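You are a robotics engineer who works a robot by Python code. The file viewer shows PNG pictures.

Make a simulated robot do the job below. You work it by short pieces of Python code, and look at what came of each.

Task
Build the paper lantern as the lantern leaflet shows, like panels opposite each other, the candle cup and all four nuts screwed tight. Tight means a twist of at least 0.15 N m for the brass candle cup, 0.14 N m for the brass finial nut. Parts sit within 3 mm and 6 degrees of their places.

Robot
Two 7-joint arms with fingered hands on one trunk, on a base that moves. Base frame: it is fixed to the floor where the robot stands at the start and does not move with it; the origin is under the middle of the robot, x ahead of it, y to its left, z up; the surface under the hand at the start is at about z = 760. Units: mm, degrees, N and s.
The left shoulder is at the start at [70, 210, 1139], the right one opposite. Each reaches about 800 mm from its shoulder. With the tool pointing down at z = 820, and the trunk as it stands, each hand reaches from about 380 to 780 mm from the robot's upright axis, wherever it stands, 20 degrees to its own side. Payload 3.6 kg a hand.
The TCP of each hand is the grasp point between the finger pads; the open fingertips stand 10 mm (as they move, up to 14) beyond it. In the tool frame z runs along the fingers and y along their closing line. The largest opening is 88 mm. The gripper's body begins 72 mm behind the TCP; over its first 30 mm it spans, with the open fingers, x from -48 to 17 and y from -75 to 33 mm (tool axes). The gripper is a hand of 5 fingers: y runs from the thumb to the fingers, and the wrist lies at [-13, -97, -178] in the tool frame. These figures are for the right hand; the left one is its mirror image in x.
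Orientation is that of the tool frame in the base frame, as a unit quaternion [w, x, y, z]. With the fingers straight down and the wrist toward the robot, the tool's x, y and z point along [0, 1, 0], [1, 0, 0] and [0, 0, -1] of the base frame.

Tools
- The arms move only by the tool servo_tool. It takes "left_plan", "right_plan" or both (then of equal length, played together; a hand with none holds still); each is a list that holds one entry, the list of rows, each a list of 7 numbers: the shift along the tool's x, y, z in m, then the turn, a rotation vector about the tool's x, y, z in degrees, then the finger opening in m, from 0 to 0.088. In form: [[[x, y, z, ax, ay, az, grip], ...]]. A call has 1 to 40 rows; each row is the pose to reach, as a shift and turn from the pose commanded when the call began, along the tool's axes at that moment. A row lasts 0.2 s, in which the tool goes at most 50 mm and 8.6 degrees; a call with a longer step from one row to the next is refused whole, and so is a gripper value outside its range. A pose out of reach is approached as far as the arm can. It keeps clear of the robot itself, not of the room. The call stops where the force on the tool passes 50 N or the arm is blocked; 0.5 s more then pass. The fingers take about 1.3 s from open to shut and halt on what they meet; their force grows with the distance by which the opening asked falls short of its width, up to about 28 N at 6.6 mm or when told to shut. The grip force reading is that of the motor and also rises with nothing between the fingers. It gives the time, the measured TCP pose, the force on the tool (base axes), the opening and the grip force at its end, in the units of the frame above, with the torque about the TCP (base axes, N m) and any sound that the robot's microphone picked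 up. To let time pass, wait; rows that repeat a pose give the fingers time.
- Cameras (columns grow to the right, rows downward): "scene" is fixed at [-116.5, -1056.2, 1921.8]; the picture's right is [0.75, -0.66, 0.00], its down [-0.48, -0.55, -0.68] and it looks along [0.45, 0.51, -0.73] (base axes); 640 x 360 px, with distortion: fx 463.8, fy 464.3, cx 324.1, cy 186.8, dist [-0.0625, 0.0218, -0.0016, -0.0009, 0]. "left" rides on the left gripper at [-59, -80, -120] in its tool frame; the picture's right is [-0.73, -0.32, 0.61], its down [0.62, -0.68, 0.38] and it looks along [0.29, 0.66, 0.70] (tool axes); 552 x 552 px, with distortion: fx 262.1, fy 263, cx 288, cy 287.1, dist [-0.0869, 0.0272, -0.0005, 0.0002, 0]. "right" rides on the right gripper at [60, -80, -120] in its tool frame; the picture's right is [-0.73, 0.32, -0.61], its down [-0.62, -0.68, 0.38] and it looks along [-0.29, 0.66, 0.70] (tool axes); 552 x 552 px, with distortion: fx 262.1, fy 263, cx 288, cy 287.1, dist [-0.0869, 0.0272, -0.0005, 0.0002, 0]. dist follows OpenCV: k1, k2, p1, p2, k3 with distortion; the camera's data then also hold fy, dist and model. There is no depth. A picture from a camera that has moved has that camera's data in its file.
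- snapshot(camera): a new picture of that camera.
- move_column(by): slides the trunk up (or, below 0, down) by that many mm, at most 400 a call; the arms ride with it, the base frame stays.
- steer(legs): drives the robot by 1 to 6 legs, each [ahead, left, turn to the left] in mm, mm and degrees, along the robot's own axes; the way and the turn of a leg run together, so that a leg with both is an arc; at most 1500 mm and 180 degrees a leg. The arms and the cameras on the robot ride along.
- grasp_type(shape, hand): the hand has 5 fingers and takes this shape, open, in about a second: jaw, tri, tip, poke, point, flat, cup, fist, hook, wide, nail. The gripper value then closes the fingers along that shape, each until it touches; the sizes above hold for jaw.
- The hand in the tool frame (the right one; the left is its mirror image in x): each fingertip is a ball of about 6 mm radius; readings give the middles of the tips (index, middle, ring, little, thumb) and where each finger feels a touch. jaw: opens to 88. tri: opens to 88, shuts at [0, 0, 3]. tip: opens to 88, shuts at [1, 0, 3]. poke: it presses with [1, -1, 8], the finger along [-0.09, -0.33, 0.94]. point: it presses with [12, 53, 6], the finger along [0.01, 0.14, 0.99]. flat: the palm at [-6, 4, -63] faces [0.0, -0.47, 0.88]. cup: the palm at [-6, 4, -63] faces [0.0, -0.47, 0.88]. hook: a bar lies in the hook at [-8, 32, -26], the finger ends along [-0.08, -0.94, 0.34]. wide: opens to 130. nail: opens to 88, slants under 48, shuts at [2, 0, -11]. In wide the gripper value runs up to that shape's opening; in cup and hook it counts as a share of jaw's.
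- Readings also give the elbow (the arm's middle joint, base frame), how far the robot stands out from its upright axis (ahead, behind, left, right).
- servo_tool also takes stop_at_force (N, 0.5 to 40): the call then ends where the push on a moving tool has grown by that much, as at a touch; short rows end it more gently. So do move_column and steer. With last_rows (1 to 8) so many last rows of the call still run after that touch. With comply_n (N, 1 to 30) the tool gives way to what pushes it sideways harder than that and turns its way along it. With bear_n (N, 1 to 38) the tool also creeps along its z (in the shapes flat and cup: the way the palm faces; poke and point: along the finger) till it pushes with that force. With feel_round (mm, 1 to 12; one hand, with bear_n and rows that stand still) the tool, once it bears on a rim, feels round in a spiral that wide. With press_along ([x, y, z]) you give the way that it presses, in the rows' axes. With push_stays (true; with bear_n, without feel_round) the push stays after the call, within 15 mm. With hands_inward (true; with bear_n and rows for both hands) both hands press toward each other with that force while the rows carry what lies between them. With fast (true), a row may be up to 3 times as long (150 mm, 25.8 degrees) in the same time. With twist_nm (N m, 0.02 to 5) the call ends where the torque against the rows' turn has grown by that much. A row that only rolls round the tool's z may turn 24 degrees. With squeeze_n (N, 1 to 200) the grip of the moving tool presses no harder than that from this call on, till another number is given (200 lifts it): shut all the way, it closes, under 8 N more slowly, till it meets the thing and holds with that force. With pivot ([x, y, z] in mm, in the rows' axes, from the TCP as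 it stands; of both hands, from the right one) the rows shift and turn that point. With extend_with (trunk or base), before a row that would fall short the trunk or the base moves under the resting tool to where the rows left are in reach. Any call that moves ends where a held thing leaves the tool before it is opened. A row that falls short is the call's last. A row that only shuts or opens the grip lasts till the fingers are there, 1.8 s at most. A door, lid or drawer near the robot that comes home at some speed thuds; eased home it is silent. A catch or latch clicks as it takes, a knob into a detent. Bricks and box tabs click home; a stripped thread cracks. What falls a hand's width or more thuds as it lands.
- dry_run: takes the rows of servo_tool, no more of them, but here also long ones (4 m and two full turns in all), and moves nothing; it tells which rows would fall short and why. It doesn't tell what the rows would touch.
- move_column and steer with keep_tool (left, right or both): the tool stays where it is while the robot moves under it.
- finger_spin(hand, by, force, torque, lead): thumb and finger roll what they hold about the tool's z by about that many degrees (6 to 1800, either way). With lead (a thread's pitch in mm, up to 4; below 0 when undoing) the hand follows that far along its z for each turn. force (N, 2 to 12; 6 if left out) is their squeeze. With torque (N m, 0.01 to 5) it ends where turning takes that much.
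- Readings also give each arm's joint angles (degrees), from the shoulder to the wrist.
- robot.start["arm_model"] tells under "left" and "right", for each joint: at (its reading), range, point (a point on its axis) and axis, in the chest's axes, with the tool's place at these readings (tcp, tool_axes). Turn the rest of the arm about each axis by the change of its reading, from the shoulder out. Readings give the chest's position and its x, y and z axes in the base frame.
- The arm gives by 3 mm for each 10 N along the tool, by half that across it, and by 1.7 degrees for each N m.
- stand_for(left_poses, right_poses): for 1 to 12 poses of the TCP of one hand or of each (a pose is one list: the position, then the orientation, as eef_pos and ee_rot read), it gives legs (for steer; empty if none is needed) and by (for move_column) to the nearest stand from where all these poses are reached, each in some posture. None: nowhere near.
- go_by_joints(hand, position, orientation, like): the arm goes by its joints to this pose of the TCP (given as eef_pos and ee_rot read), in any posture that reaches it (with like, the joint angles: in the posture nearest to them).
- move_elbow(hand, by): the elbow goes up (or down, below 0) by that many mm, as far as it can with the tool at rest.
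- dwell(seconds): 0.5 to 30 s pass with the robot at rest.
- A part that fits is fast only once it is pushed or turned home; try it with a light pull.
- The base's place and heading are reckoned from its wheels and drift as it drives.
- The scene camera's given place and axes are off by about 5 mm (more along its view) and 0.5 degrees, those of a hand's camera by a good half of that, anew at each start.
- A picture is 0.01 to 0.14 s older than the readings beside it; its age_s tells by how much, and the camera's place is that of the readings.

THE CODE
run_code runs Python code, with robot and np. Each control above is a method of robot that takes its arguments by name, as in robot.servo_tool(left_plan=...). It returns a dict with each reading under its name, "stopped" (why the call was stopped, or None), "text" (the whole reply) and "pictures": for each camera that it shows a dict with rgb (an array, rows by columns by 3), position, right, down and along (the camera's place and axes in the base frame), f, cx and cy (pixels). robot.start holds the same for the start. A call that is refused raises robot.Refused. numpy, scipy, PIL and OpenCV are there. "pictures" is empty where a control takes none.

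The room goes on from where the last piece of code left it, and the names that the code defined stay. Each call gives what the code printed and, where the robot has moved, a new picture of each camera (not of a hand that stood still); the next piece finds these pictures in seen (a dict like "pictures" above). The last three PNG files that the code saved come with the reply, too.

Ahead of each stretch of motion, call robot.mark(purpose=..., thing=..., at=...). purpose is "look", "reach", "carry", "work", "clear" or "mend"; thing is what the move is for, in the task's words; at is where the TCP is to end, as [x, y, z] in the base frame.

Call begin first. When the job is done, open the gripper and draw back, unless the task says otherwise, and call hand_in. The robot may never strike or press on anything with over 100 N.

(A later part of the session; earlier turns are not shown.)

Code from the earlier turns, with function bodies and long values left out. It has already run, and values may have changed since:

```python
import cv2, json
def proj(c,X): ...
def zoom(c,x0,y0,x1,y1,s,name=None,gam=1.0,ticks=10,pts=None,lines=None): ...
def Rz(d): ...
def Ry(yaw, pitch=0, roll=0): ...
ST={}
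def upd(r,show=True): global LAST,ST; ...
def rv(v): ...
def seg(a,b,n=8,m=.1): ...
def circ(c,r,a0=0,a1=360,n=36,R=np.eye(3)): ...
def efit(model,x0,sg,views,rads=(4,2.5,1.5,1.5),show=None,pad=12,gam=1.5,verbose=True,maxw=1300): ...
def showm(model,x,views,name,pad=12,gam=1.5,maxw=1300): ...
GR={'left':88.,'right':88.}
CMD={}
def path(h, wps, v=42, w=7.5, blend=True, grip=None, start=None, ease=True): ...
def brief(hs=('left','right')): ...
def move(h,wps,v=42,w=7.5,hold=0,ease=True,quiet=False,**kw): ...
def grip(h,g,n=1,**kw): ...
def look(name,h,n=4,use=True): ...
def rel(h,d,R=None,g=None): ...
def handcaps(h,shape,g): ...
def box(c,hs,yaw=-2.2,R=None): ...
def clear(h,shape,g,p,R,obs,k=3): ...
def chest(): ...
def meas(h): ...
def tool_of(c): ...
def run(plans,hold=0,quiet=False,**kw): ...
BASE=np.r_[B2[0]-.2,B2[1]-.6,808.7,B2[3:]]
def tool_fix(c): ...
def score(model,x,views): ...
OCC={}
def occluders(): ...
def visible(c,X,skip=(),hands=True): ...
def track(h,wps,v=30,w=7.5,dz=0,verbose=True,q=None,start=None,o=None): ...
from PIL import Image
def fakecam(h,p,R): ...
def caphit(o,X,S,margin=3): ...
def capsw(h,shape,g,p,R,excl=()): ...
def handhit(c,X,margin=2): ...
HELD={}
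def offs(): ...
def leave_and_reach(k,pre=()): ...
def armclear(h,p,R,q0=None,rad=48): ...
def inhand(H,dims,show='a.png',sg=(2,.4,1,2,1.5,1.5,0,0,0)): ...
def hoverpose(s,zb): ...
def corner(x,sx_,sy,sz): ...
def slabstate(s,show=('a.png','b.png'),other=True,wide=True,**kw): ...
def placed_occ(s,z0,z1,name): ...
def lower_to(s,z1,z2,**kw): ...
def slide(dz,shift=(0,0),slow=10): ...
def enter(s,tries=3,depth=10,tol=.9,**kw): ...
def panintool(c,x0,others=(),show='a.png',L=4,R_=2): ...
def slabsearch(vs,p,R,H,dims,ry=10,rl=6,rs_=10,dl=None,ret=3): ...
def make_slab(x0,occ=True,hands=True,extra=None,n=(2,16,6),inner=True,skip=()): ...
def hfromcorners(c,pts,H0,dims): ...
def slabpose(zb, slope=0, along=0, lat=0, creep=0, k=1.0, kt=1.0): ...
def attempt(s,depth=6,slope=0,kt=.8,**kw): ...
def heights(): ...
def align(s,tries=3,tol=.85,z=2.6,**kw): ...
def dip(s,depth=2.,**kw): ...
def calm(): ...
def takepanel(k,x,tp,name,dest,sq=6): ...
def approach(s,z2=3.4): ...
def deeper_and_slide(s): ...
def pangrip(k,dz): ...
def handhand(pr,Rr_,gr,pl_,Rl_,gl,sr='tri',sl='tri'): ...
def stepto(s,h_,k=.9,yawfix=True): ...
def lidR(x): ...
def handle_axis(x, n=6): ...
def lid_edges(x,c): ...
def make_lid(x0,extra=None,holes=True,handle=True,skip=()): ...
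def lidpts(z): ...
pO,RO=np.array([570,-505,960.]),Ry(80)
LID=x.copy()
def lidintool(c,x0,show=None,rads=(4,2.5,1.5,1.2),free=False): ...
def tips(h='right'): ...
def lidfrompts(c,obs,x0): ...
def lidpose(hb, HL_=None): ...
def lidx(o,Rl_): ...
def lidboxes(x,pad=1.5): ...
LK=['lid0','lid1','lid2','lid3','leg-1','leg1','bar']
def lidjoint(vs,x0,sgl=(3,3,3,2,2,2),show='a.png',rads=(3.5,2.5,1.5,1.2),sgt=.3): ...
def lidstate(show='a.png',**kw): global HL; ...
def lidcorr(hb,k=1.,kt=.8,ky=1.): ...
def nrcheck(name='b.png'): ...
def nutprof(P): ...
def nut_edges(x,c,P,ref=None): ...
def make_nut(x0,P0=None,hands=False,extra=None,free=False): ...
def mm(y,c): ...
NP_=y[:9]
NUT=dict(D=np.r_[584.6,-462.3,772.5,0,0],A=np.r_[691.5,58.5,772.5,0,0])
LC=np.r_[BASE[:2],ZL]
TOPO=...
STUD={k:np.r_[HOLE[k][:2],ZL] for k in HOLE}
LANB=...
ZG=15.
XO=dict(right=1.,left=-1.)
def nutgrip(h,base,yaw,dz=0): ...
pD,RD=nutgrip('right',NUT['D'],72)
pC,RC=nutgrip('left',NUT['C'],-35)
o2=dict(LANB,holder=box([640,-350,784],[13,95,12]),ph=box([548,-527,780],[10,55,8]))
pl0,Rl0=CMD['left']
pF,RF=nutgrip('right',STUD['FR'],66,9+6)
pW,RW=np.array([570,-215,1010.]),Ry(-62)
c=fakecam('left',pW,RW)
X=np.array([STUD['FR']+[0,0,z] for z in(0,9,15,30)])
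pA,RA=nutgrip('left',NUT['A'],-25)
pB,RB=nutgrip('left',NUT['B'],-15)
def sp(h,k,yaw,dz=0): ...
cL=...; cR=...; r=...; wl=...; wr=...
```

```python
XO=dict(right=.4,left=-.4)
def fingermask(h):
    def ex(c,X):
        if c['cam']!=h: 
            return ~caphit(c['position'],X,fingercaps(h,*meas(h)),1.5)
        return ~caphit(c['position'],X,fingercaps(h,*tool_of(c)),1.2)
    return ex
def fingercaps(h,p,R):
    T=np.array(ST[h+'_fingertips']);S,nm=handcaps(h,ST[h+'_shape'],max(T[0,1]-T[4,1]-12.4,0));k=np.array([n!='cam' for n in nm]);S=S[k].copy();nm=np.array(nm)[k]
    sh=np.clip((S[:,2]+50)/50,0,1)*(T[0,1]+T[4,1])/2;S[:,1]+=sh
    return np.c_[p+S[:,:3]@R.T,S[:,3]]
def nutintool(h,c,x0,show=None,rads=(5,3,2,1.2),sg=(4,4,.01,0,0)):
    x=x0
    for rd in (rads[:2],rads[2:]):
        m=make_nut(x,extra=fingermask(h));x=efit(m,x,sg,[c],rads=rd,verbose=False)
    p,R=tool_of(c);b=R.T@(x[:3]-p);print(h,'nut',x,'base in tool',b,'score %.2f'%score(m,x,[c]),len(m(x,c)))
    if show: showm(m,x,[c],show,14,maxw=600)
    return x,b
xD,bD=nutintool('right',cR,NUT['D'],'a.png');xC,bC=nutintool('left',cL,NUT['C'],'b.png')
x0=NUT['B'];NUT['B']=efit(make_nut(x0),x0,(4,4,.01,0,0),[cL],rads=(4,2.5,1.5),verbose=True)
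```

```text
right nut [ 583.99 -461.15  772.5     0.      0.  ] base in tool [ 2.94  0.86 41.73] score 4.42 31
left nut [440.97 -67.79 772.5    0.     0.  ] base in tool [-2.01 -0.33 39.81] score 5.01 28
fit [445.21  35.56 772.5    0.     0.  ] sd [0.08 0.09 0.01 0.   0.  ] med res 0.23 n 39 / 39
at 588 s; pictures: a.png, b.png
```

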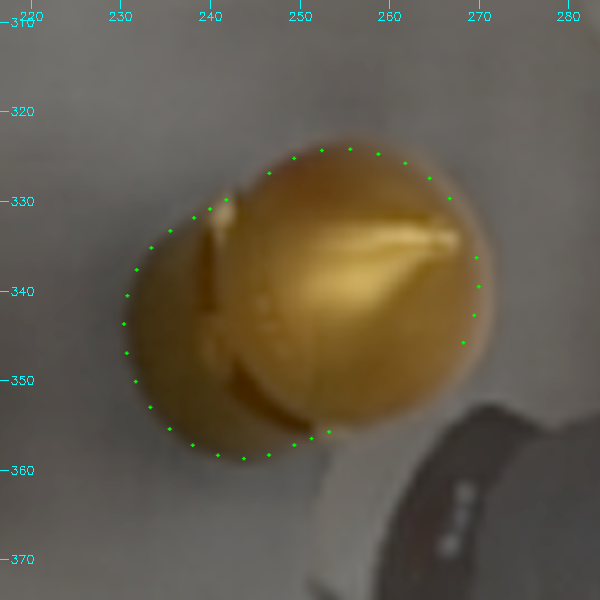

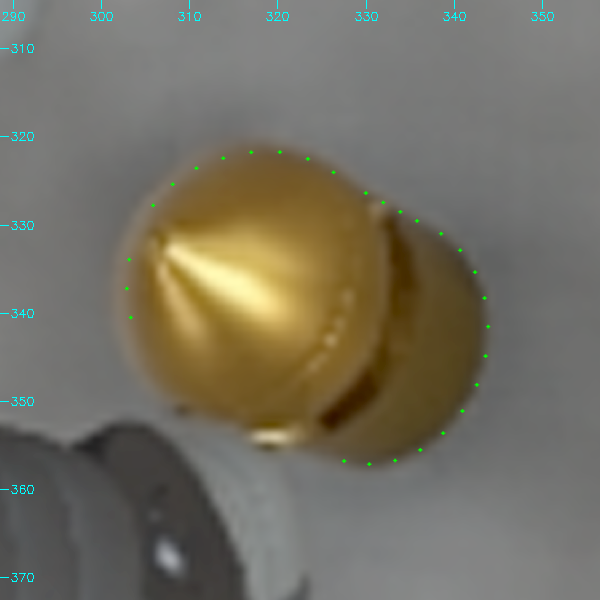

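```python
NP_[2]=10.05;NP_[4]=8.85;NP_[5]=5.95
def downplan(h,b,g=29):
    d=CMD[h][1]@(b-[XO[h],-.6,ZG])+(meas(h)[0]-CMD[h][0])*[.4,.4,0]
    return path(h,[rel(h,d*[1,1,.4],g=g+1),rel(h,d,g=g)],v=7)
r=run({'right':downplan('right',bD,28),'left':downplan('left',bC,29)},stop_at_force=3)
cL=look('tmpl','left',use=False);cR=look('tmpr','right',use=False)
xD,bD=nutintool('right',cR,xD);xC,bC=nutintool('left',cL,xC)
ims=[]
for h,c,x in(('right',cR,xD),('left',cL,xC)):
    p,R=tool_of(c);T=np.array(ST[h+'_fingertips'])[[0,4]]@R.T+p;u=proj(c,p[None])[0];print(np.array(ST[h+'_fingertips'])[[0,4]])
    ls=[]
    for t in T:
        v=t-c['position'];v/=np.linalg.norm(v);a=np.cross(v,[0,0,1]);a/=np.linalg.norm(a);b=np.cross(v,a);ls.append(proj(c,np.array([t+6*(a*np.cos(w)+b*np.sin(w)) for w in np.linspace(0,2*np.pi,30)])))
    ims.append(zoom(c,u[0]-45,u[1]-45,u[0]+45,u[1]+45,8,None,1.7,pts=proj(c,make_nut(x)(x,c)[:,:3]),lines=ls))
Image.fromarray(np.hstack([im[:715,:715] for im in ims])).save('a.png')
```

```text
t 590.0 stopped: None {}
right pos [ 583.98 -462.23  787.33] dcmd [ 0.22 -1.18  0.56] drot [-0.2   0.14  0.2 ] F [-0.6, 0.1, -0.3] M [0.04, 0.01, 0.0] w 26.8 gf 0.0 
   q [61.0, 17.0, -90.2, 29.3, 126.3, -53.4, -89.8] elbow [306.1, -555.9, 1105.6]
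left pos [443.01 -66.88 786.05] dcmd [ 0.59  0.52 -2.64] drot [ 0.36  0.05 -0.24] F [0.6, 0.0, -0.2] M [-0.04, -0.02, 0.02] w 27.2 gf 0.1 
   q [64.7, 61.7, -119.7, 110.5, 0.6, -29.2, 80.8] elbow [289.2, 190.9, 1170.2]
  | left joints allow a turn about the tool's z of: [300.0, -60.0]
  | right joints allow a turn about the tool's z of: [30.0, 0.0]
right nut [ 584.13 -462.72  772.5     0.      0.  ] base in tool [ 0.68 -0.66 13.44] score 3.94 21
left nut [441.13 -66.51 772.5    0.     0.  ] base in tool [-0.96 -1.53 13.57] score 4.46 20
[[ -0.4  19.4   3.7]
 [  0.2 -21.5   3.2]]
[[  0.3  20.3   3. ]
 [ -0.2 -20.5   3. ]]
at 590 s; pictures: scene, right, left, a.png
```

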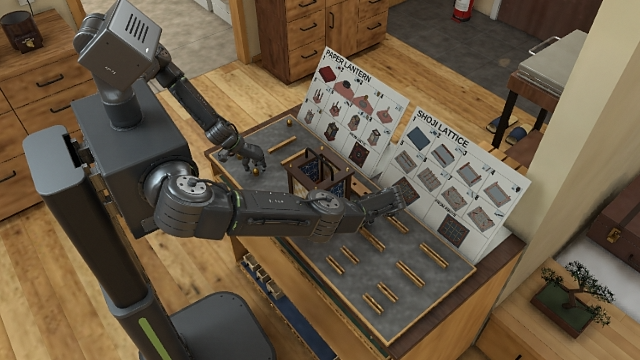

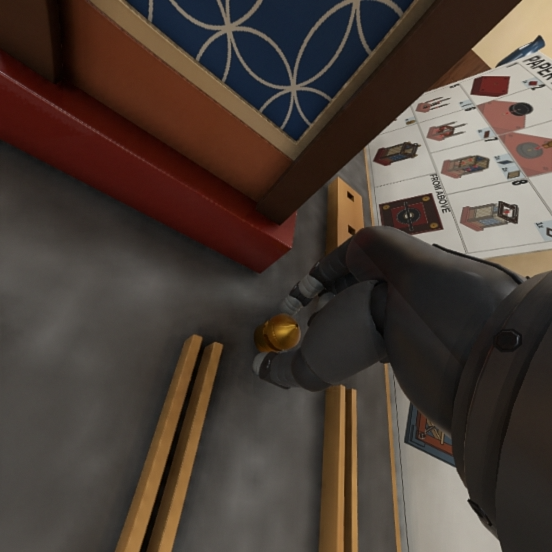

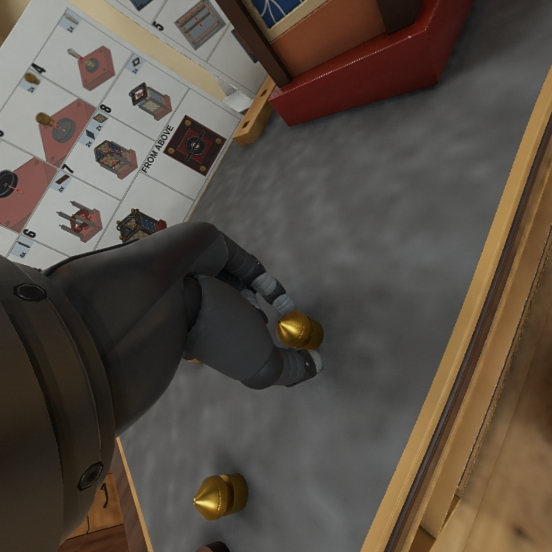

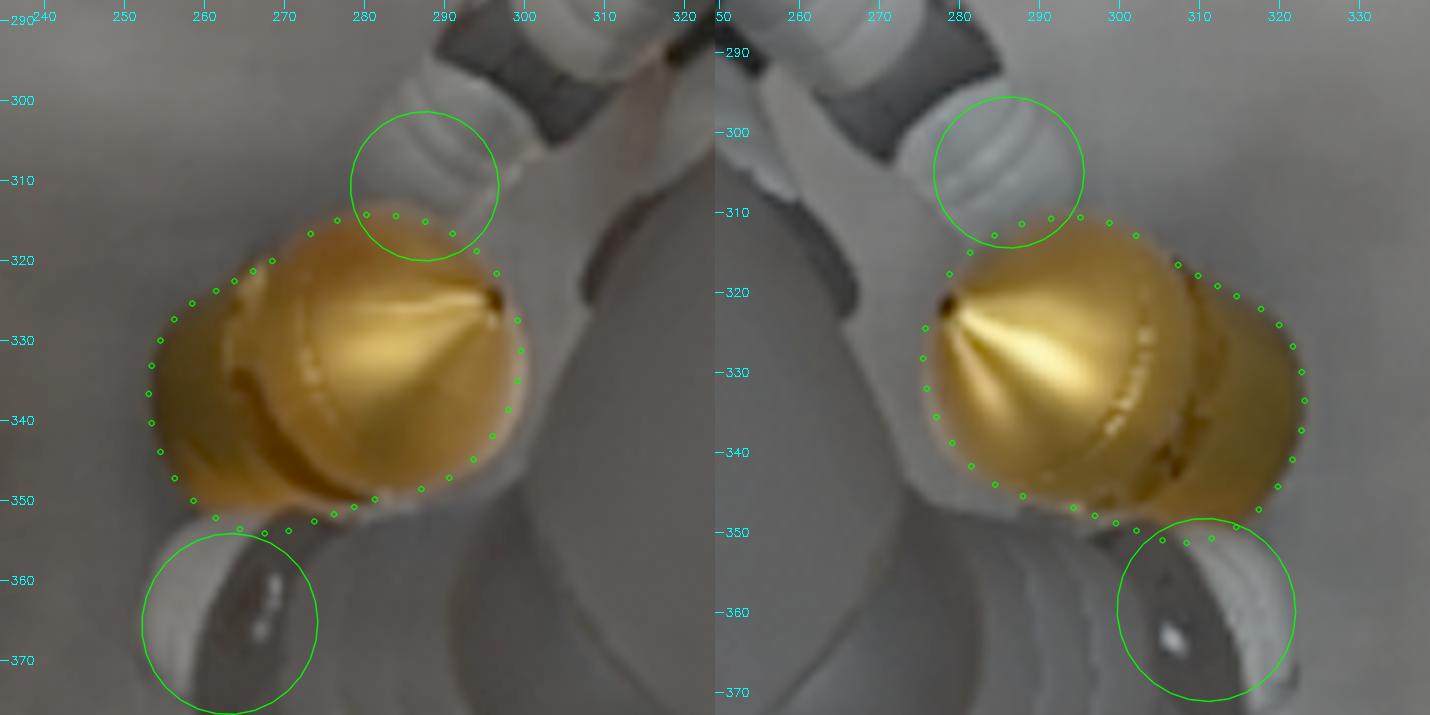

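```python
XO=dict(right=.2,left=-.2)
def closeplan(h,b,y0):
    d=CMD[h][1]@((b-[XO[h],y0,ZG])*[.8,.8,.9]);return [rel(h,d,g=23),rel(h,d,g=0)]
r=run({'right':closeplan('right',bD,-.9),'left':closeplan('left',bC,-.3)},squeeze_n=6)
if min(ST['left_gripper_force'],ST['right_gripper_force'])<2: r=run({h:[rel(h,[0,0,0],g=0)] for h in CMD})
robot.mark(purpose='carry',thing='brass finial nut',at=list(map(float,pF-[0,0,10])))
r=run({h:path(h,[rel(h,[0,0,22])],v=7,ease=False) for h in CMD},stop_at_force=5)
cL=look('tmpl','left',use=False);cR=look('tmpr','right',use=False)
NH={}
def nuthand(h,c,b0=None,show=None):
    p,R=tool_of(c);T=np.array(ST[h+'_fingertips'])[[0,4]];b0=np.r_[T.mean(0)[:2],ZG] if b0 is None else b0
    x,b=nutintool(h,c,np.r_[p+R@b0,0,0],show,sg=(2,2,.7,2,2),rads=(4,3,2,1.2));print('tips',T.tolist(),'mid',T.mean(0));NH[h]=b;return x,b
nuthand('right',cR,show='a.png');nuthand('left',cL,show='b.png')
```

```text
t 592.4 stopped: None {}
right pos [ 583.28 -460.93  788.53] dcmd [-0.18 -0.18  0.35] drot [-0.32  0.16  0.2 ] F [0.1, -0.9, -0.1] M [-0.01, 0.0, 0.01] w 16.7 gf 6.3 
   q [61.1, 18.0, -90.5, 31.4, 125.9, -52.6, -88.6] elbow [305.1, -562.5, 1111.0]
left pos [442.01 -66.98 788.65] dcmd [ 0.75  0.35 -1.33] drot [ 0.36  0.05 -0.24] F [-0.4, -0.5, -0.2] M [0.0, -0.01, 0.01] w 15.4 gf 6.1 
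   q [64.8, 62.1, -119.7, 111.0, 0.6, -29.3, 80.6] elbow [289.8, 191.3, 1169.7]
  | left_touch: [[-0.8, 10.0, 2.8], -, -, -, [0.8, -10.3, 0.5]]
  | right_touch: [[0.1, 9.3, 3.1], -, -, -, [-0.3, -10.8, 2.0]]
  | left joints allow a turn about the tool's z of: [300.0, -60.0]
  | right joints allow a turn about the tool's z of: [30.0, 0.0]
t 593.9 stopped: None {}
left pos [439.6  -66.99 810.35] dcmd [-1.66  0.34 -1.63] drot [ 0.36  0.05 -0.24] F [-0.1, -0.4, -0.4] M [-0.01, 0.0, 0.02] w 15.0 gf 6.7 
   q [68.8, 64.4, -121.0, 115.5, 4.9, -31.0, 77.0] elbow [281.0, 200.2, 1184.9]
right pos [ 582.88 -463.93  810.93] dcmd [-0.57 -3.19  0.75] drot [-0.32  0.16  0.2 ] F [0.6, -1.0, -1.1] M [0.01, 0.0, 0.06] w 16.7 gf 5.7 
   q [63.4, 22.2, -91.4, 39.7, 123.9, -51.7, -83.2] elbow [301.1, -588.0, 1121.8]
  | left_touch: [[-2.1, 10.0, 2.7], -, -, -, [-1.0, -9.6, 0.6]]
  | right_touch: [[0.1, 9.0, 3.4], -, -, -, [0.4, -11.3, 2.1]]
  | left joints allow a turn about the tool's z of: [30.0, -60.0]
  | right joints allow a turn about the tool's z of: [30.0, -10.0]
right nut [ 584.99 -463.88  795.89   -1.63    1.02] base in tool [-0.28 -0.43 14.74] score 4.95 19
tips [[-0.8, 11.9, 2.9], [-0.3, -14.6, 2.3]] mid [-0.55 -1.35  2.6 ]
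left nut [438.24 -68.8  795.28   0.64  -0.92] base in tool [-1.72 -0.49 14.91] score 5.70 21
tips [[-0.6, 12.2, 3.7], [-1.3, -14.6, 3.8]] mid [-0.95 -1.2   3.75]
at 594 s; pictures: scene, right, left, a.png, b.png
```

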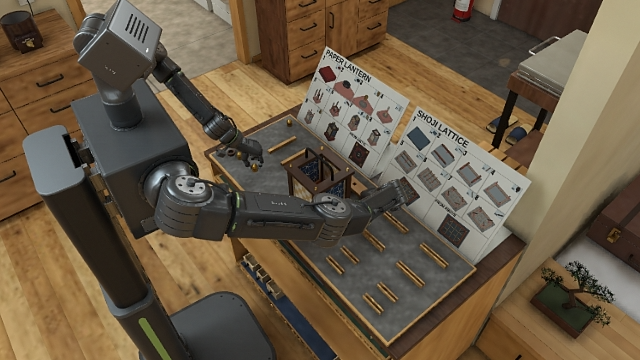

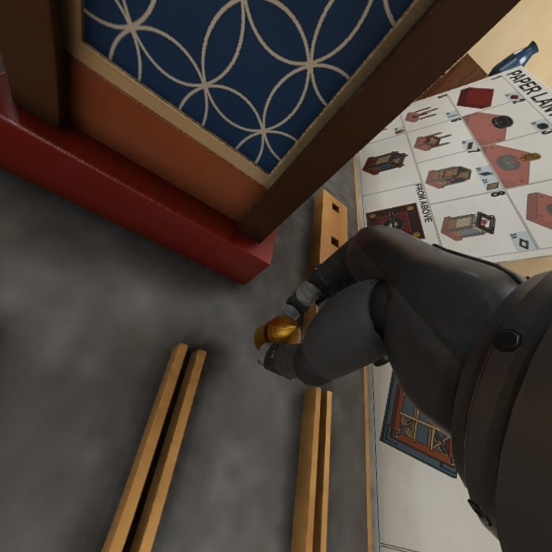

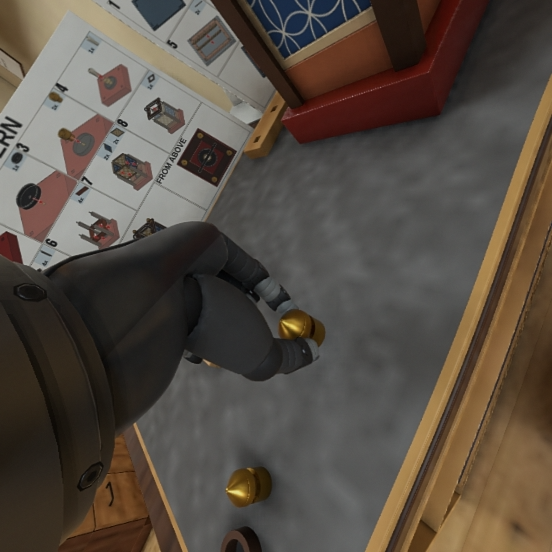

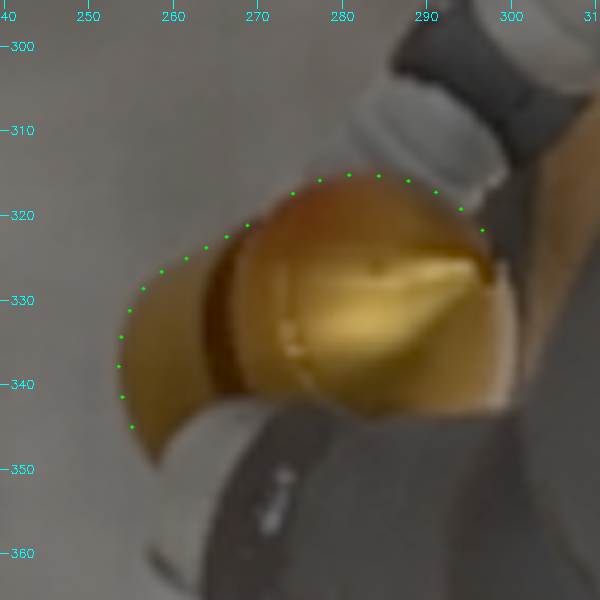

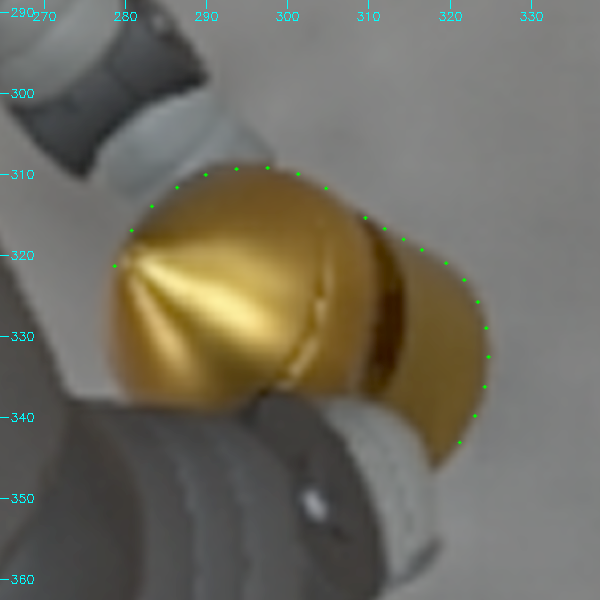

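```python
def nutpose(h,k,yaw,gap):
    R=Ry(yaw);return STUD[k]+[0,0,9+gap]-R@NH[h],R
pF,RF=nutpose('right','FR',70,7)
wr=[(pD+[2,-8,120],RD),(pD+[0,-4,205],RD),(pF+[10,-20,12],RF),(pF,RF)]
wl=[(pC+[15,-15,90],Ry(-42)),(np.array([530,-160,985.]),Ry(-58)),(pW,RW)]
print(min(clear('right','tip',16,p,R,LANB,1)[0] for p,R,g in path('right',wr,v=8)),min(clear('left','tip',16,p,R,LANB,1)[0] for p,R,g in path('left',wl,v=8)))
r=run({'right':path('right',wr,v=24),'left':path('left',wl,v=26)})
cL=look('L41','left');cR=look('R41','right')
print(tips('right').tolist(),tips('left').tolist())
ims=[]
for c in(cR,cL):
    u=proj(c,(STUD['FR']+[0,0,15])[None])[0];ims.append(zoom(c,u[0]-50,u[1]-50,u[0]+50,u[1]+50,8,None,1.6,pts=proj(c,np.array([STUD['FR'],STUD['FR']+[0,0,9],pF+RF@NH['right']]))))
Image.fromarray(np.hstack(ims)).save('a.png')
```

```text
(20.2, 'lid', 'f0') (47.5, 'lid', 'f0')
t 598.1 stopped: None {}
right pos [ 551.9  -399.43 1001.33] dcmd [-0.65 -1.26  0.99] drot [ 0.1  -0.14 -0.01] F [-0.1, 0.1, -0.1] M [0.0, -0.02, -0.02] w 16.7 gf 5.5 
   q [88.1, 37.2, -101.1, 85.3, 113.2, -46.7, -40.9] elbow [287.7, -655.7, 1244.8]
left pos [ 568.64 -215.59 1007.45] dcmd [-1.36 -0.59 -2.55] drot [ 0.31 -0.28 -0.2 ] F [0.6, -0.3, 0.1] M [0.0, 0.0, -0.01] w 14.9 gf 5.6 
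   q [100.0, 41.5, -116.4, 99.2, 93.1, -32.6, 1.3] elbow [377.7, 102.1, 1290.2]
  | left_touch: [[-1.1, 10.3, 3.3], -, -, -, [-1.2, -9.5, 1.0]]
  | right_touch: [[-0.9, 8.0, 3.1], -, -, -, [0.3, -10.7, 1.4]]
  | left joints allow a turn about the tool's z of: [70.0, 0.0]
  | right joints allow a turn about the tool's z of: [20.0, -50.0]
[[-0.8, 11.9, 2.9], [-6.8, -2.0, -50.9], [-0.3, -14.6, 2.3]] [[-0.6, 12.2, 3.7], [7.5, -2.0, -49.1], [-1.3, -14.6, 3.8]]
at 598 s; pictures: scene, right, left, a.png
```

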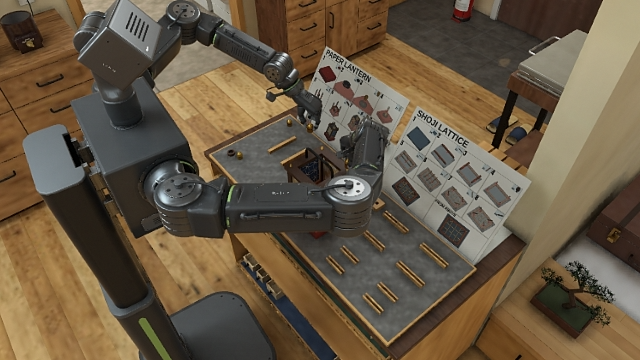

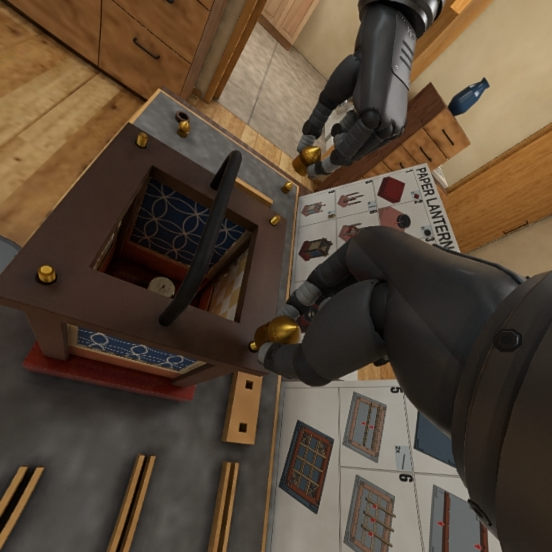

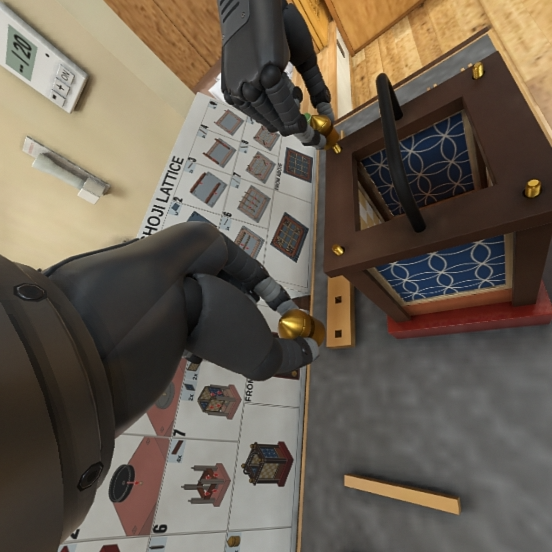

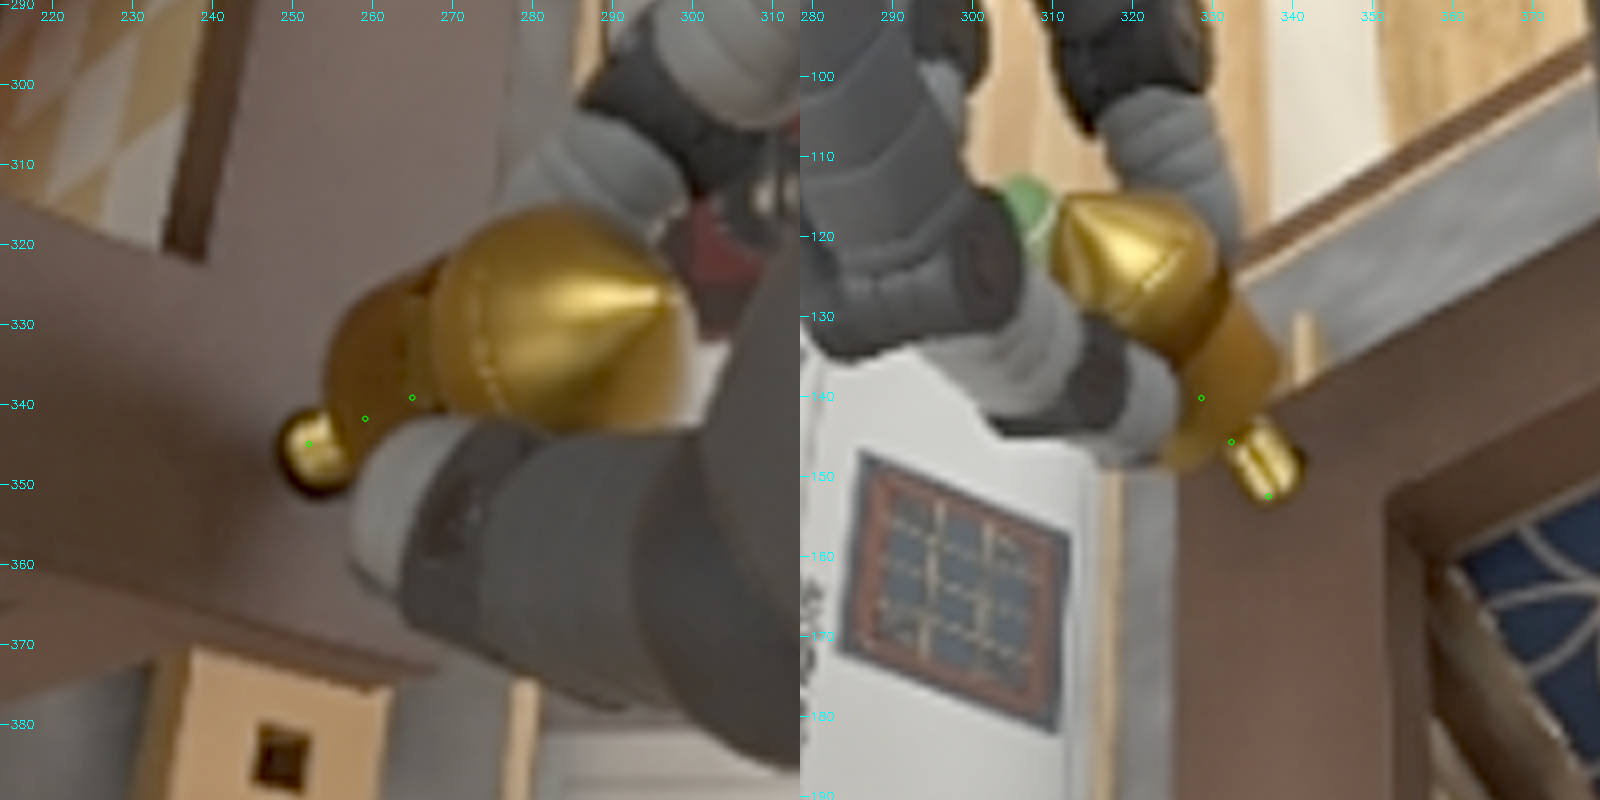

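```python
LIDN=np.r_[LC,0,0,-2.25,LID[6:]];SD=np.array([2.85,9.,2.05]);SP={k:LC+Rz(-2.25)@[np.sign((STUD[k]-LC)[0])*58,np.sign((STUD[k]-LC)[1])*58,0] for k in STUD};ON={}
def stud_edges(o,c,sd):
    a=np.degrees(np.arctan2(*(c['position']-o)[[1,0]]));u=Rz(a)@[0,1,0]
    return np.vstack([seg(o+[0,0,1.5]+s*sd[0]*u,o+[0,0,sd[1]-2.2]+s*sd[0]*u,4,.02) for s in(-1,1)]+[circ(o+[0,0,sd[1]],sd[2],a+140,a+220,4)])
def allcaps(c):
    out=[]
    for h in('left','right'):
        p,R=(tool_fix(c) if 'fix' in c else tool_of(c)) if c['cam']==h else meas(h);out.append(fingercaps(h,p,R))
    return np.vstack(out)
def nutballs(x): R=rv([x[3],x[4],0]);return np.array([np.r_[x[:3]+R[:,2]*z,r_] for z,r_ in((5,10.6),(17,10.3),(25,5))])
def camfix(c,x_nuts=(),show=None,rads=(6,4,2.5,1.5,1.2)):
    caps=np.vstack([allcaps(c)]+[nutballs(x) for x in x_nuts]+[nutballs(np.r_[SP[k],0,0]) for k in ON])
    ml=make_lid(LIDN,extra=lambda c_,X:~caphit(c_['position'],X,caps,2.5),holes=False,skip=LK);E0=ml(LIDN,c)
    def m(d,c_):
        Q=rv(d[3:]);return np.c_[(E0[:,:3]-LC)@Q.T+LC+d[:3],E0[:,3:]@Q.T]
    d=efit(m,np.zeros(6),(2,2,1.5,.3,.3,.5),[c],rads=rads,verbose=False,show=show)
    Q=rv(d[3:]).T;t=LC-Q@(LC+d[:3]);c2=dict(c);c2['position']=Q@c['position']+t
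    for k in('right','down','along'):c2[k]=Q@c[k]
    c2['fix']=(Q,t);c2['dfix']=d;return c2
_handhit1=handhit
def handhit(c,X,margin=2): return caphit(c['position'],X,allcaps(c),margin) if ST['right_shape']=='tip' or ST['left_shape']=='tip' else _handhit1(c,X,margin)
xn={h:np.r_[meas(h)[0]+meas(h)[1]@NH[h],0,0] for h in NH}
vs=[camfix(c,xn.values(),show=n) for c,n in((cR,'a.png'),(cL,'b.png'))];print([c['dfix'] for c in vs])
ks=list(SP);mk={}
for c in vs:
    caps=np.vstack([allcaps(c)]+[nutballs(x) for x in xn.values()]);E=np.vstack([stud_edges(SP[k],c,SD) for k in ks]);u=proj(c,E[:,:3])
    mk[id(c)]=~caphit(c['position'],E[:,:3],caps,.5)&(u.min(1)>3)&(u.max(1)<548)
def ms_(y,c): return np.vstack([stud_edges(SP[k]+np.r_[y[3+2*j:5+2*j],0],c,y[:3]) for j,k in enumerate(ks)])[mk[id(c)]]
y=efit(ms_,np.r_[SD,np.zeros(8)],[.3,1,.2]+[.6]*8,vs,rads=(2,1.5,1.2));print(ks)
ims=[]
for c in vs:
    for k in ks:
        u=proj(c,(SP[k]+[0,0,5])[None])[0];ims.append(zoom(c,u[0]-15,u[1]-15,u[0]+15,u[1]+15,12,None,1.5,0,pts=proj(c,ms_(y,c)[:,:3]))[:345,:345])
Image.fromarray(np.vstack([np.hstack(ims[:4]),np.hstack(ims[4:])])).save('c.png')
```

```text
[array([ 0.1 , -1.35,  1.53, -0.03,  0.09, -0.12]), array([-1.85, -1.9 ,  0.58,  0.08,  0.04,  0.06])]
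fit [ 2.81  8.14  2.12 -0.19  0.45  0.14  0.2   0.37  0.65  0.32  0.31] sd [0.05 0.19 0.16 0.06 0.1  0.08 0.14 0.09 0.12 0.23 0.5 ] med res 0.14 n 81 / 81
['NL', 'NR', 'FL', 'FR']
at 598 s; pictures: a.png, b.png, c.png
```

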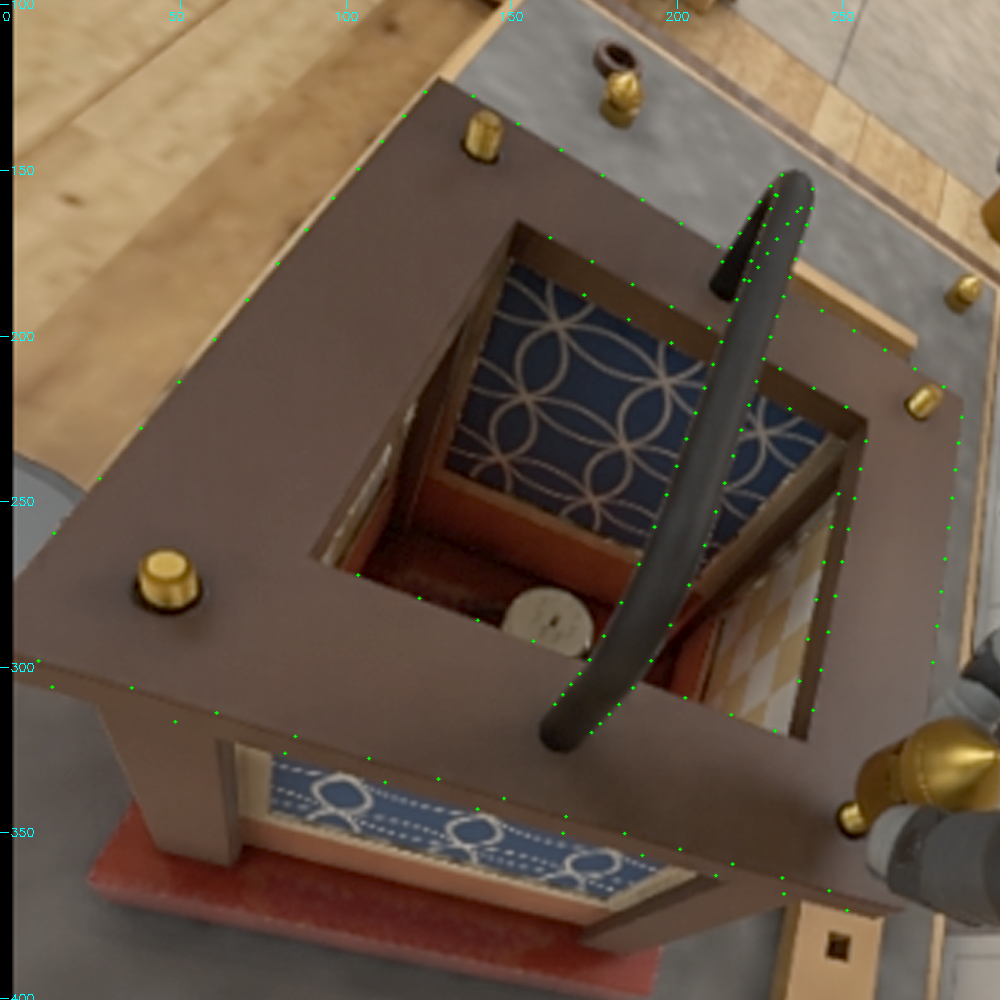

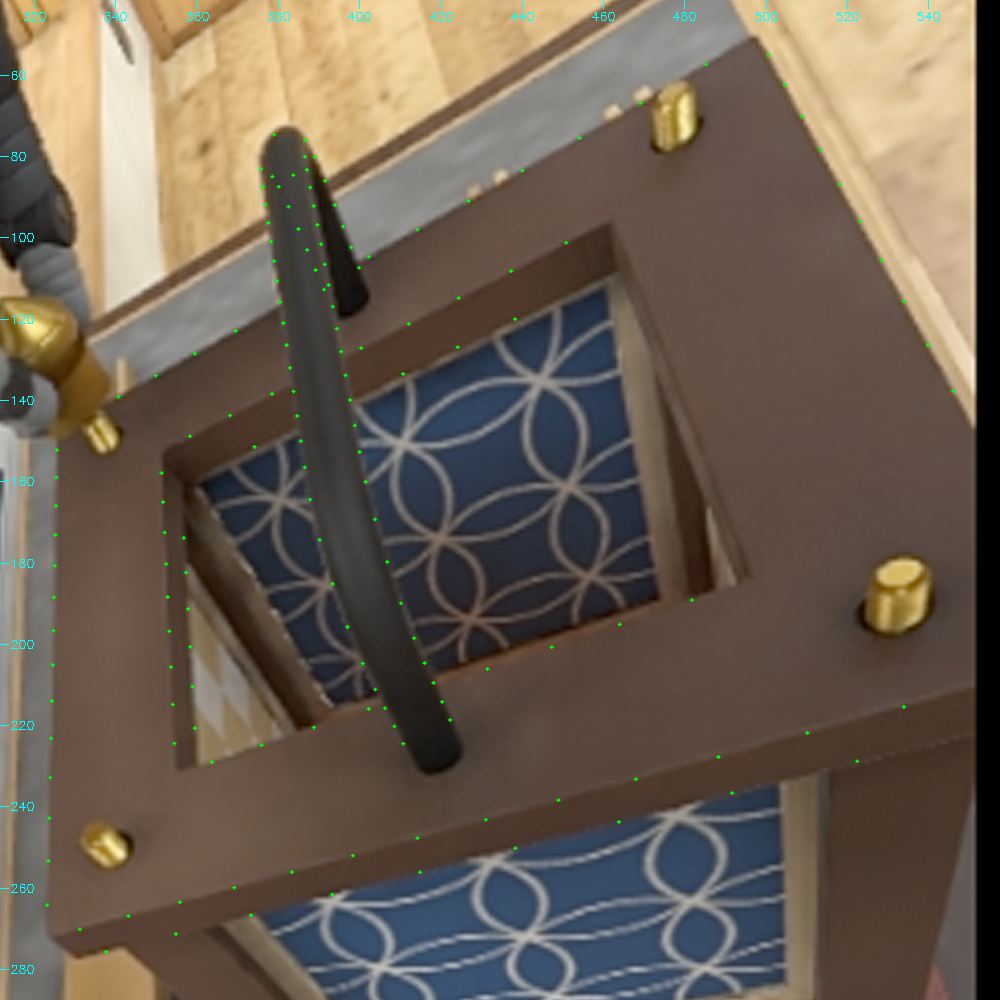

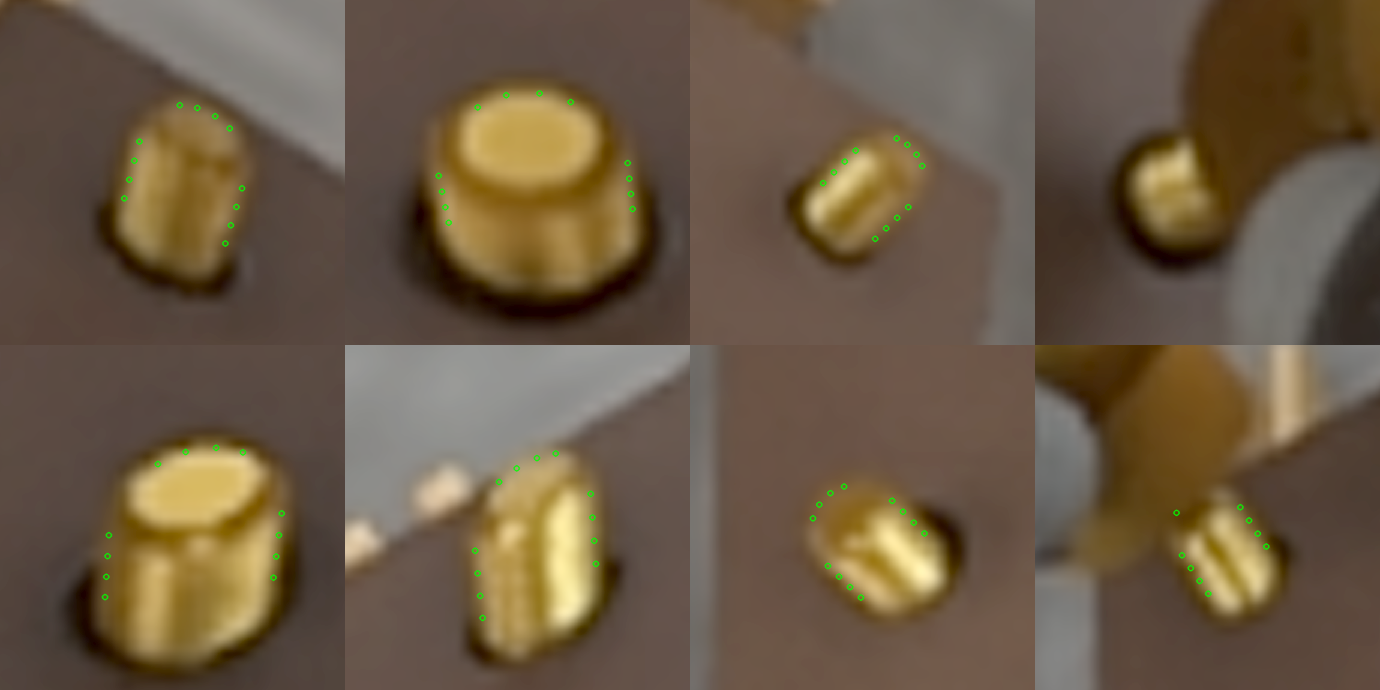

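```python
SD=y[:3].copy();SO={k:np.r_[y[3+2*j:5+2*j],0] for j,k in enumerate(ks)}
HOLD={'right':True,'left':True};NT={h:np.eye(3) for h in NH}
def nutstate(h,k,show='a.png',new=True,sg=(2.5,2.5,2,3,3),rads=(3,2,1.5,1.2)):
    o='left' if h=='right' else 'right'
    if new: HELD['raw']=[look('tmp'+j[0],j,use=False) for j in (h,o)]
    xn={j:np.r_[meas(j)[0]+meas(j)[1]@NH[j],0,0] for j in NH if HOLD[j]}
    vs=[camfix(c,xn.values()) for c in HELD['raw']]
    p,R=tool_fix(vs[0]);x=np.r_[p+R@NH[h],0,0]
    ex=lambda c,X:~caphit(c['position'],X,np.vstack([allcaps(c)]+[nutballs(xn[j]) for j in xn if j!=h]+[nutballs(np.r_[SP[j],0,0]) for j in ON if j!=k]),.6)&visible(c,X,skip=[j for j in occluders() if j not in('bar','leg1','leg-1')],hands=False)
    for rd in (rads[:2],rads[2:]):
        m=make_nut(x,extra=ex);x=efit(m,x,sg,vs,rads=rd,verbose=False)
    s0=SP[k]+SO[k];mk={}
    for c in vs:
        E=stud_edges(s0,c,SD);mk[id(c)]=~caphit(c['position'],E[:,:3],np.vstack([allcaps(c),nutballs(x)]),.3)
    ms=lambda y,c:stud_edges(s0+np.r_[y,0],c,SD)[mk[id(c)]];ds=np.zeros(2)
    if sum(v.sum() for v in mk.values())>=6:
        vv=[c for c in vs if mk[id(c)].sum()>0];ds=efit(ms,ds,[.3,.3],vv,rads=(1.5,1.2),verbose=False)
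    s=s0+np.r_[ds,0];e=x[:3]-s-[0,0,SD[1]];b=R.T@(x[:3]-p);NH[h]=b
    print('%s: nut-stud tip'%k,e,'tilt',x[3:],'in tool',b,'stud shift',ds,'n',[len(m(x,c)) for c in vs],'score %.2f'%score(m,x,vs),'cam',[c['dfix'].round(1).tolist() for c in vs])
    if show:
        ims=[]
        for c in vs:
            u=proj(c,(s+[0,0,18])[None])[0];L=32*262/np.linalg.norm(s-c['position'])*1.15;P=np.vstack([m(x,c),ms(ds,c)])[:,:3]
            ims.append(cv2.resize(zoom(c,u[0]-L,u[1]-L,u[0]+L,u[1]+L,350/L,None,1.6,pts=proj(c,P)),(700,700)))
        Image.fromarray(np.hstack(ims)).save(show)
    HELD.update(nx=x,ne=e,np_=p,vs=vs);return e
HELD['raw']=[cR,cL];e=nutstate('right','FR',new=False)
```

```text
FR: nut-stud tip [1.29 1.64 6.17] tilt [ 0.23 -0.25] in tool [-0.72  0.32 15.31] stud shift [ 0.13 -0.15] n [20, 29] score 5.13 cam [[0.1, -1.4, 1.5, -0.0, 0.1, -0.1], [-1.9, -1.9, 0.6, 0.1, 0.0, 0.1]]
at 598 s; pictures: a.png
```

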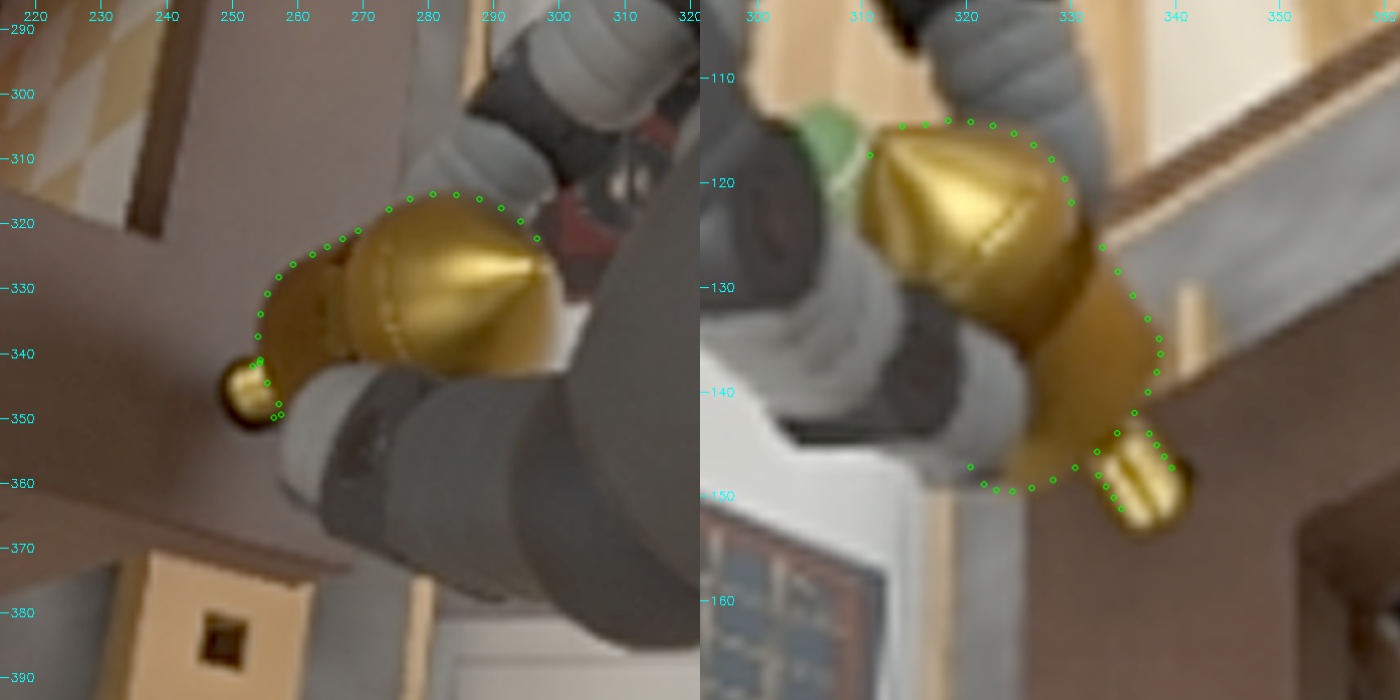

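```python
def nutstep(h,k,gap,kk=.9,v=3.5,f=2):
    e=HELD['ne'];r=move(h,[rel(h,[-e[0]*kk,-e[1]*kk,gap-e[2]])],v=v,ease=False,stop_at_force=f,quiet=True)
    print('t',ST['time_s'],r['stopped'],'F',ST[h+'_force'] if h+'_force' in ST else '',tips(h)[[0,2]].tolist(),(meas(h)[0]-CMD[h][0]).round(1));return r,nutstate(h,k)
r,e=nutstep('right','FR',1.8)
print([k for k in ST if 'right' in k])
```

```text
t 598.9 None F  [[-0.8, 11.9, 2.9], [-0.3, -14.6, 2.3]] [ 0.3 -0.9  0.5]
FR: nut-stud tip [ 0.34 -0.81  1.6 ] tilt [-0.15 -0.16] in tool [-0.61  0.06 15.06] stud shift [ 0.14 -0.03] n [20, 29] score 4.95 cam [[-0.5, -1.9, 2.8, -0.0, 0.0, -0.0], [-1.9, -1.9, 0.6, 0.1, -0.0, 0.1]]
['right_eef_pos', 'right_ee_rot', 'right_wrist_force', 'right_moment', 'right_width', 'right_gripper_force', 'right_shape', 'right_fingertips', 'right_joint angles', 'right_elbow', 'right_mean force', "right joints allow a turn about the tool's z of", 'right_touch', 'stopped in row 7 (right hand)', 'stopped in row 8 (right hand)', 'stopped in row 13 (right hand)', 'stopped in row 10 (right hand)', 'stopped in row 6 (right hand)', 'stopped in row 5 (right hand)']
at 599 s; pictures: scene, right, a.png
```

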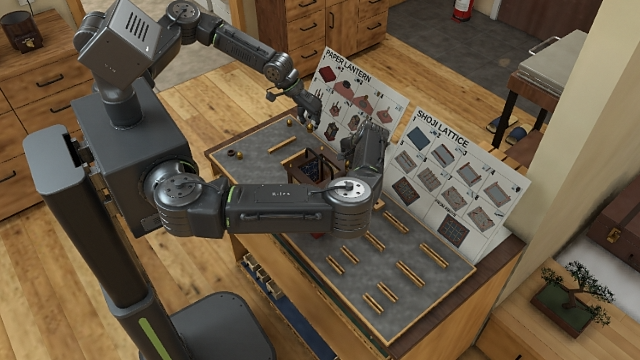

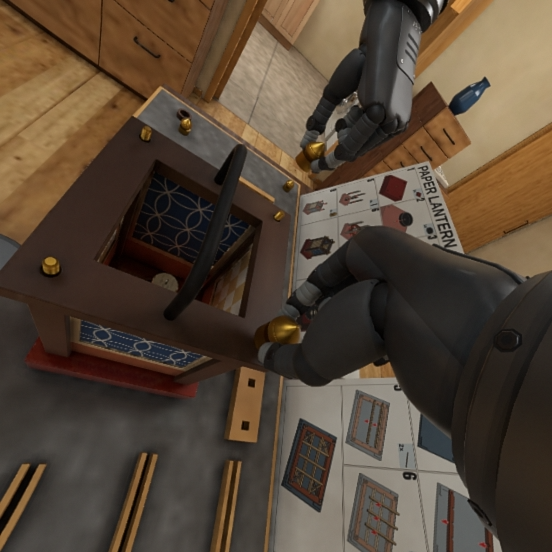

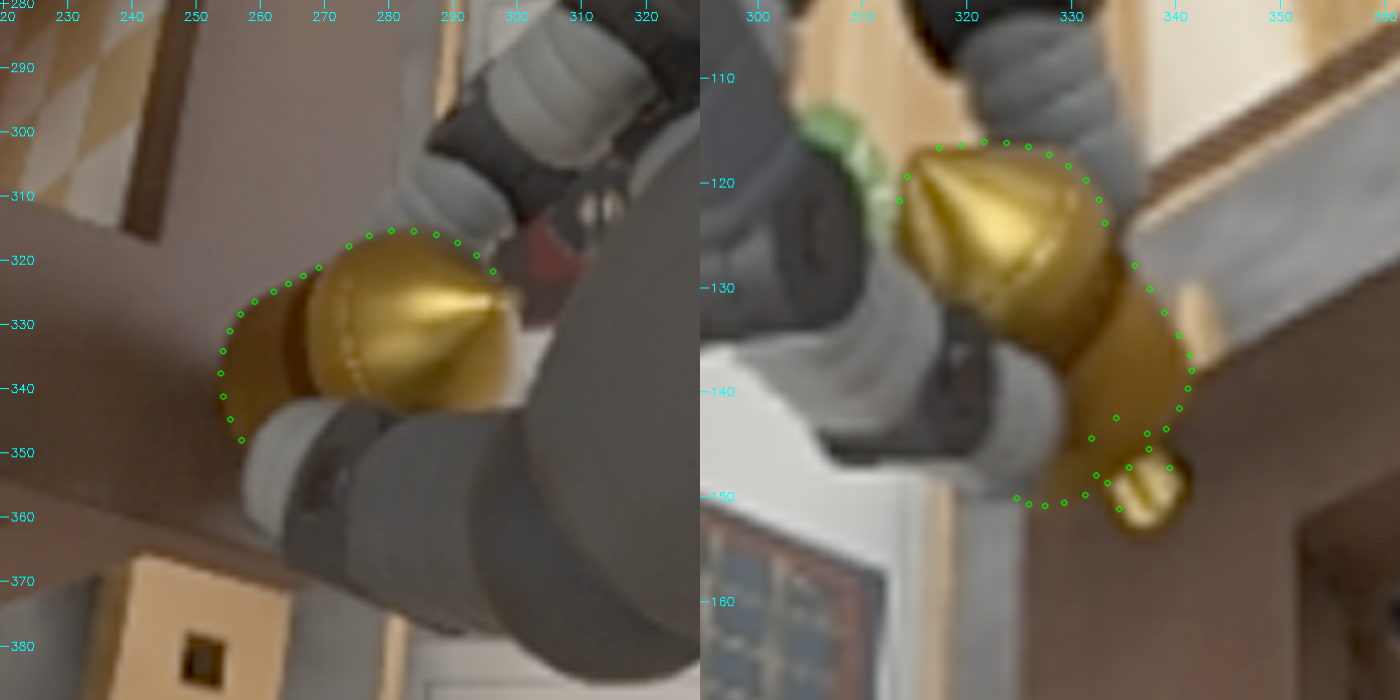

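```python
def nutdown(h,k,kk=.8,depth=6.5):
    e=HELD['ne'];d=np.array([-e[0]*kk,-e[1]*kk,0])
    r=move(h,[rel(h,d+[0,0,-1]),rel(h,d+[0,0,-e[2]-depth])],v=1.5,ease=False,stop_at_force=2.5);print(tips(h)[[0,2]].tolist())
    return r,nutstate(h,k)
r,e=nutdown('right','FR')
```

```text
t 600.2 stopped: stopped in row 4 (right hand): the force on the tool changed by as much as was asked; the commanded pose now lies on the row's line, as far along as the tool got {}
right pos [ 551.4  -401.63  994.93] dcmd [ 0.01 -1.98 -1.04] drot [ 0.1  -0.14 -0.01] F [0.6, 0.9, 1.8] M [-0.01, -0.02, -0.01] w 16.8 gf 5.9 
   q [87.2, 37.4, -101.0, 85.3, 112.8, -46.4, -41.4] elbow [286.4, -660.0, 1239.7]
  | left_touch: [[-1.1, 9.5, 3.7], -, -, -, [-0.7, -10.1, 0.9]]
  | right_touch: [[0.0, 9.2, 2.8], -, -, -, [0.0, -10.5, 3.1]]
  | right joints allow a turn about the tool's z of: [20.0, -50.0]
  | stopped in row 4 (right hand): the force on the tool changed by as much as was asked; the commanded pose now lies on the row's line, as far along as the tool got
[[-0.8, 11.9, 2.9], [-0.3, -14.6, 2.3]]
FR: nut-stud tip [ 0.15 -0.9   0.19] tilt [0.94 1.17] in tool [-0.44  0.15 15.03] stud shift [-0.22  0.01] n [20, 30] score 4.80 cam [[-0.8, -1.3, 2.0, -0.1, 0.1, 0.1], [-1.9, -1.7, 0.7, 0.1, 0.0, 0.2]]
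at 600 s; pictures: scene, a.png
```

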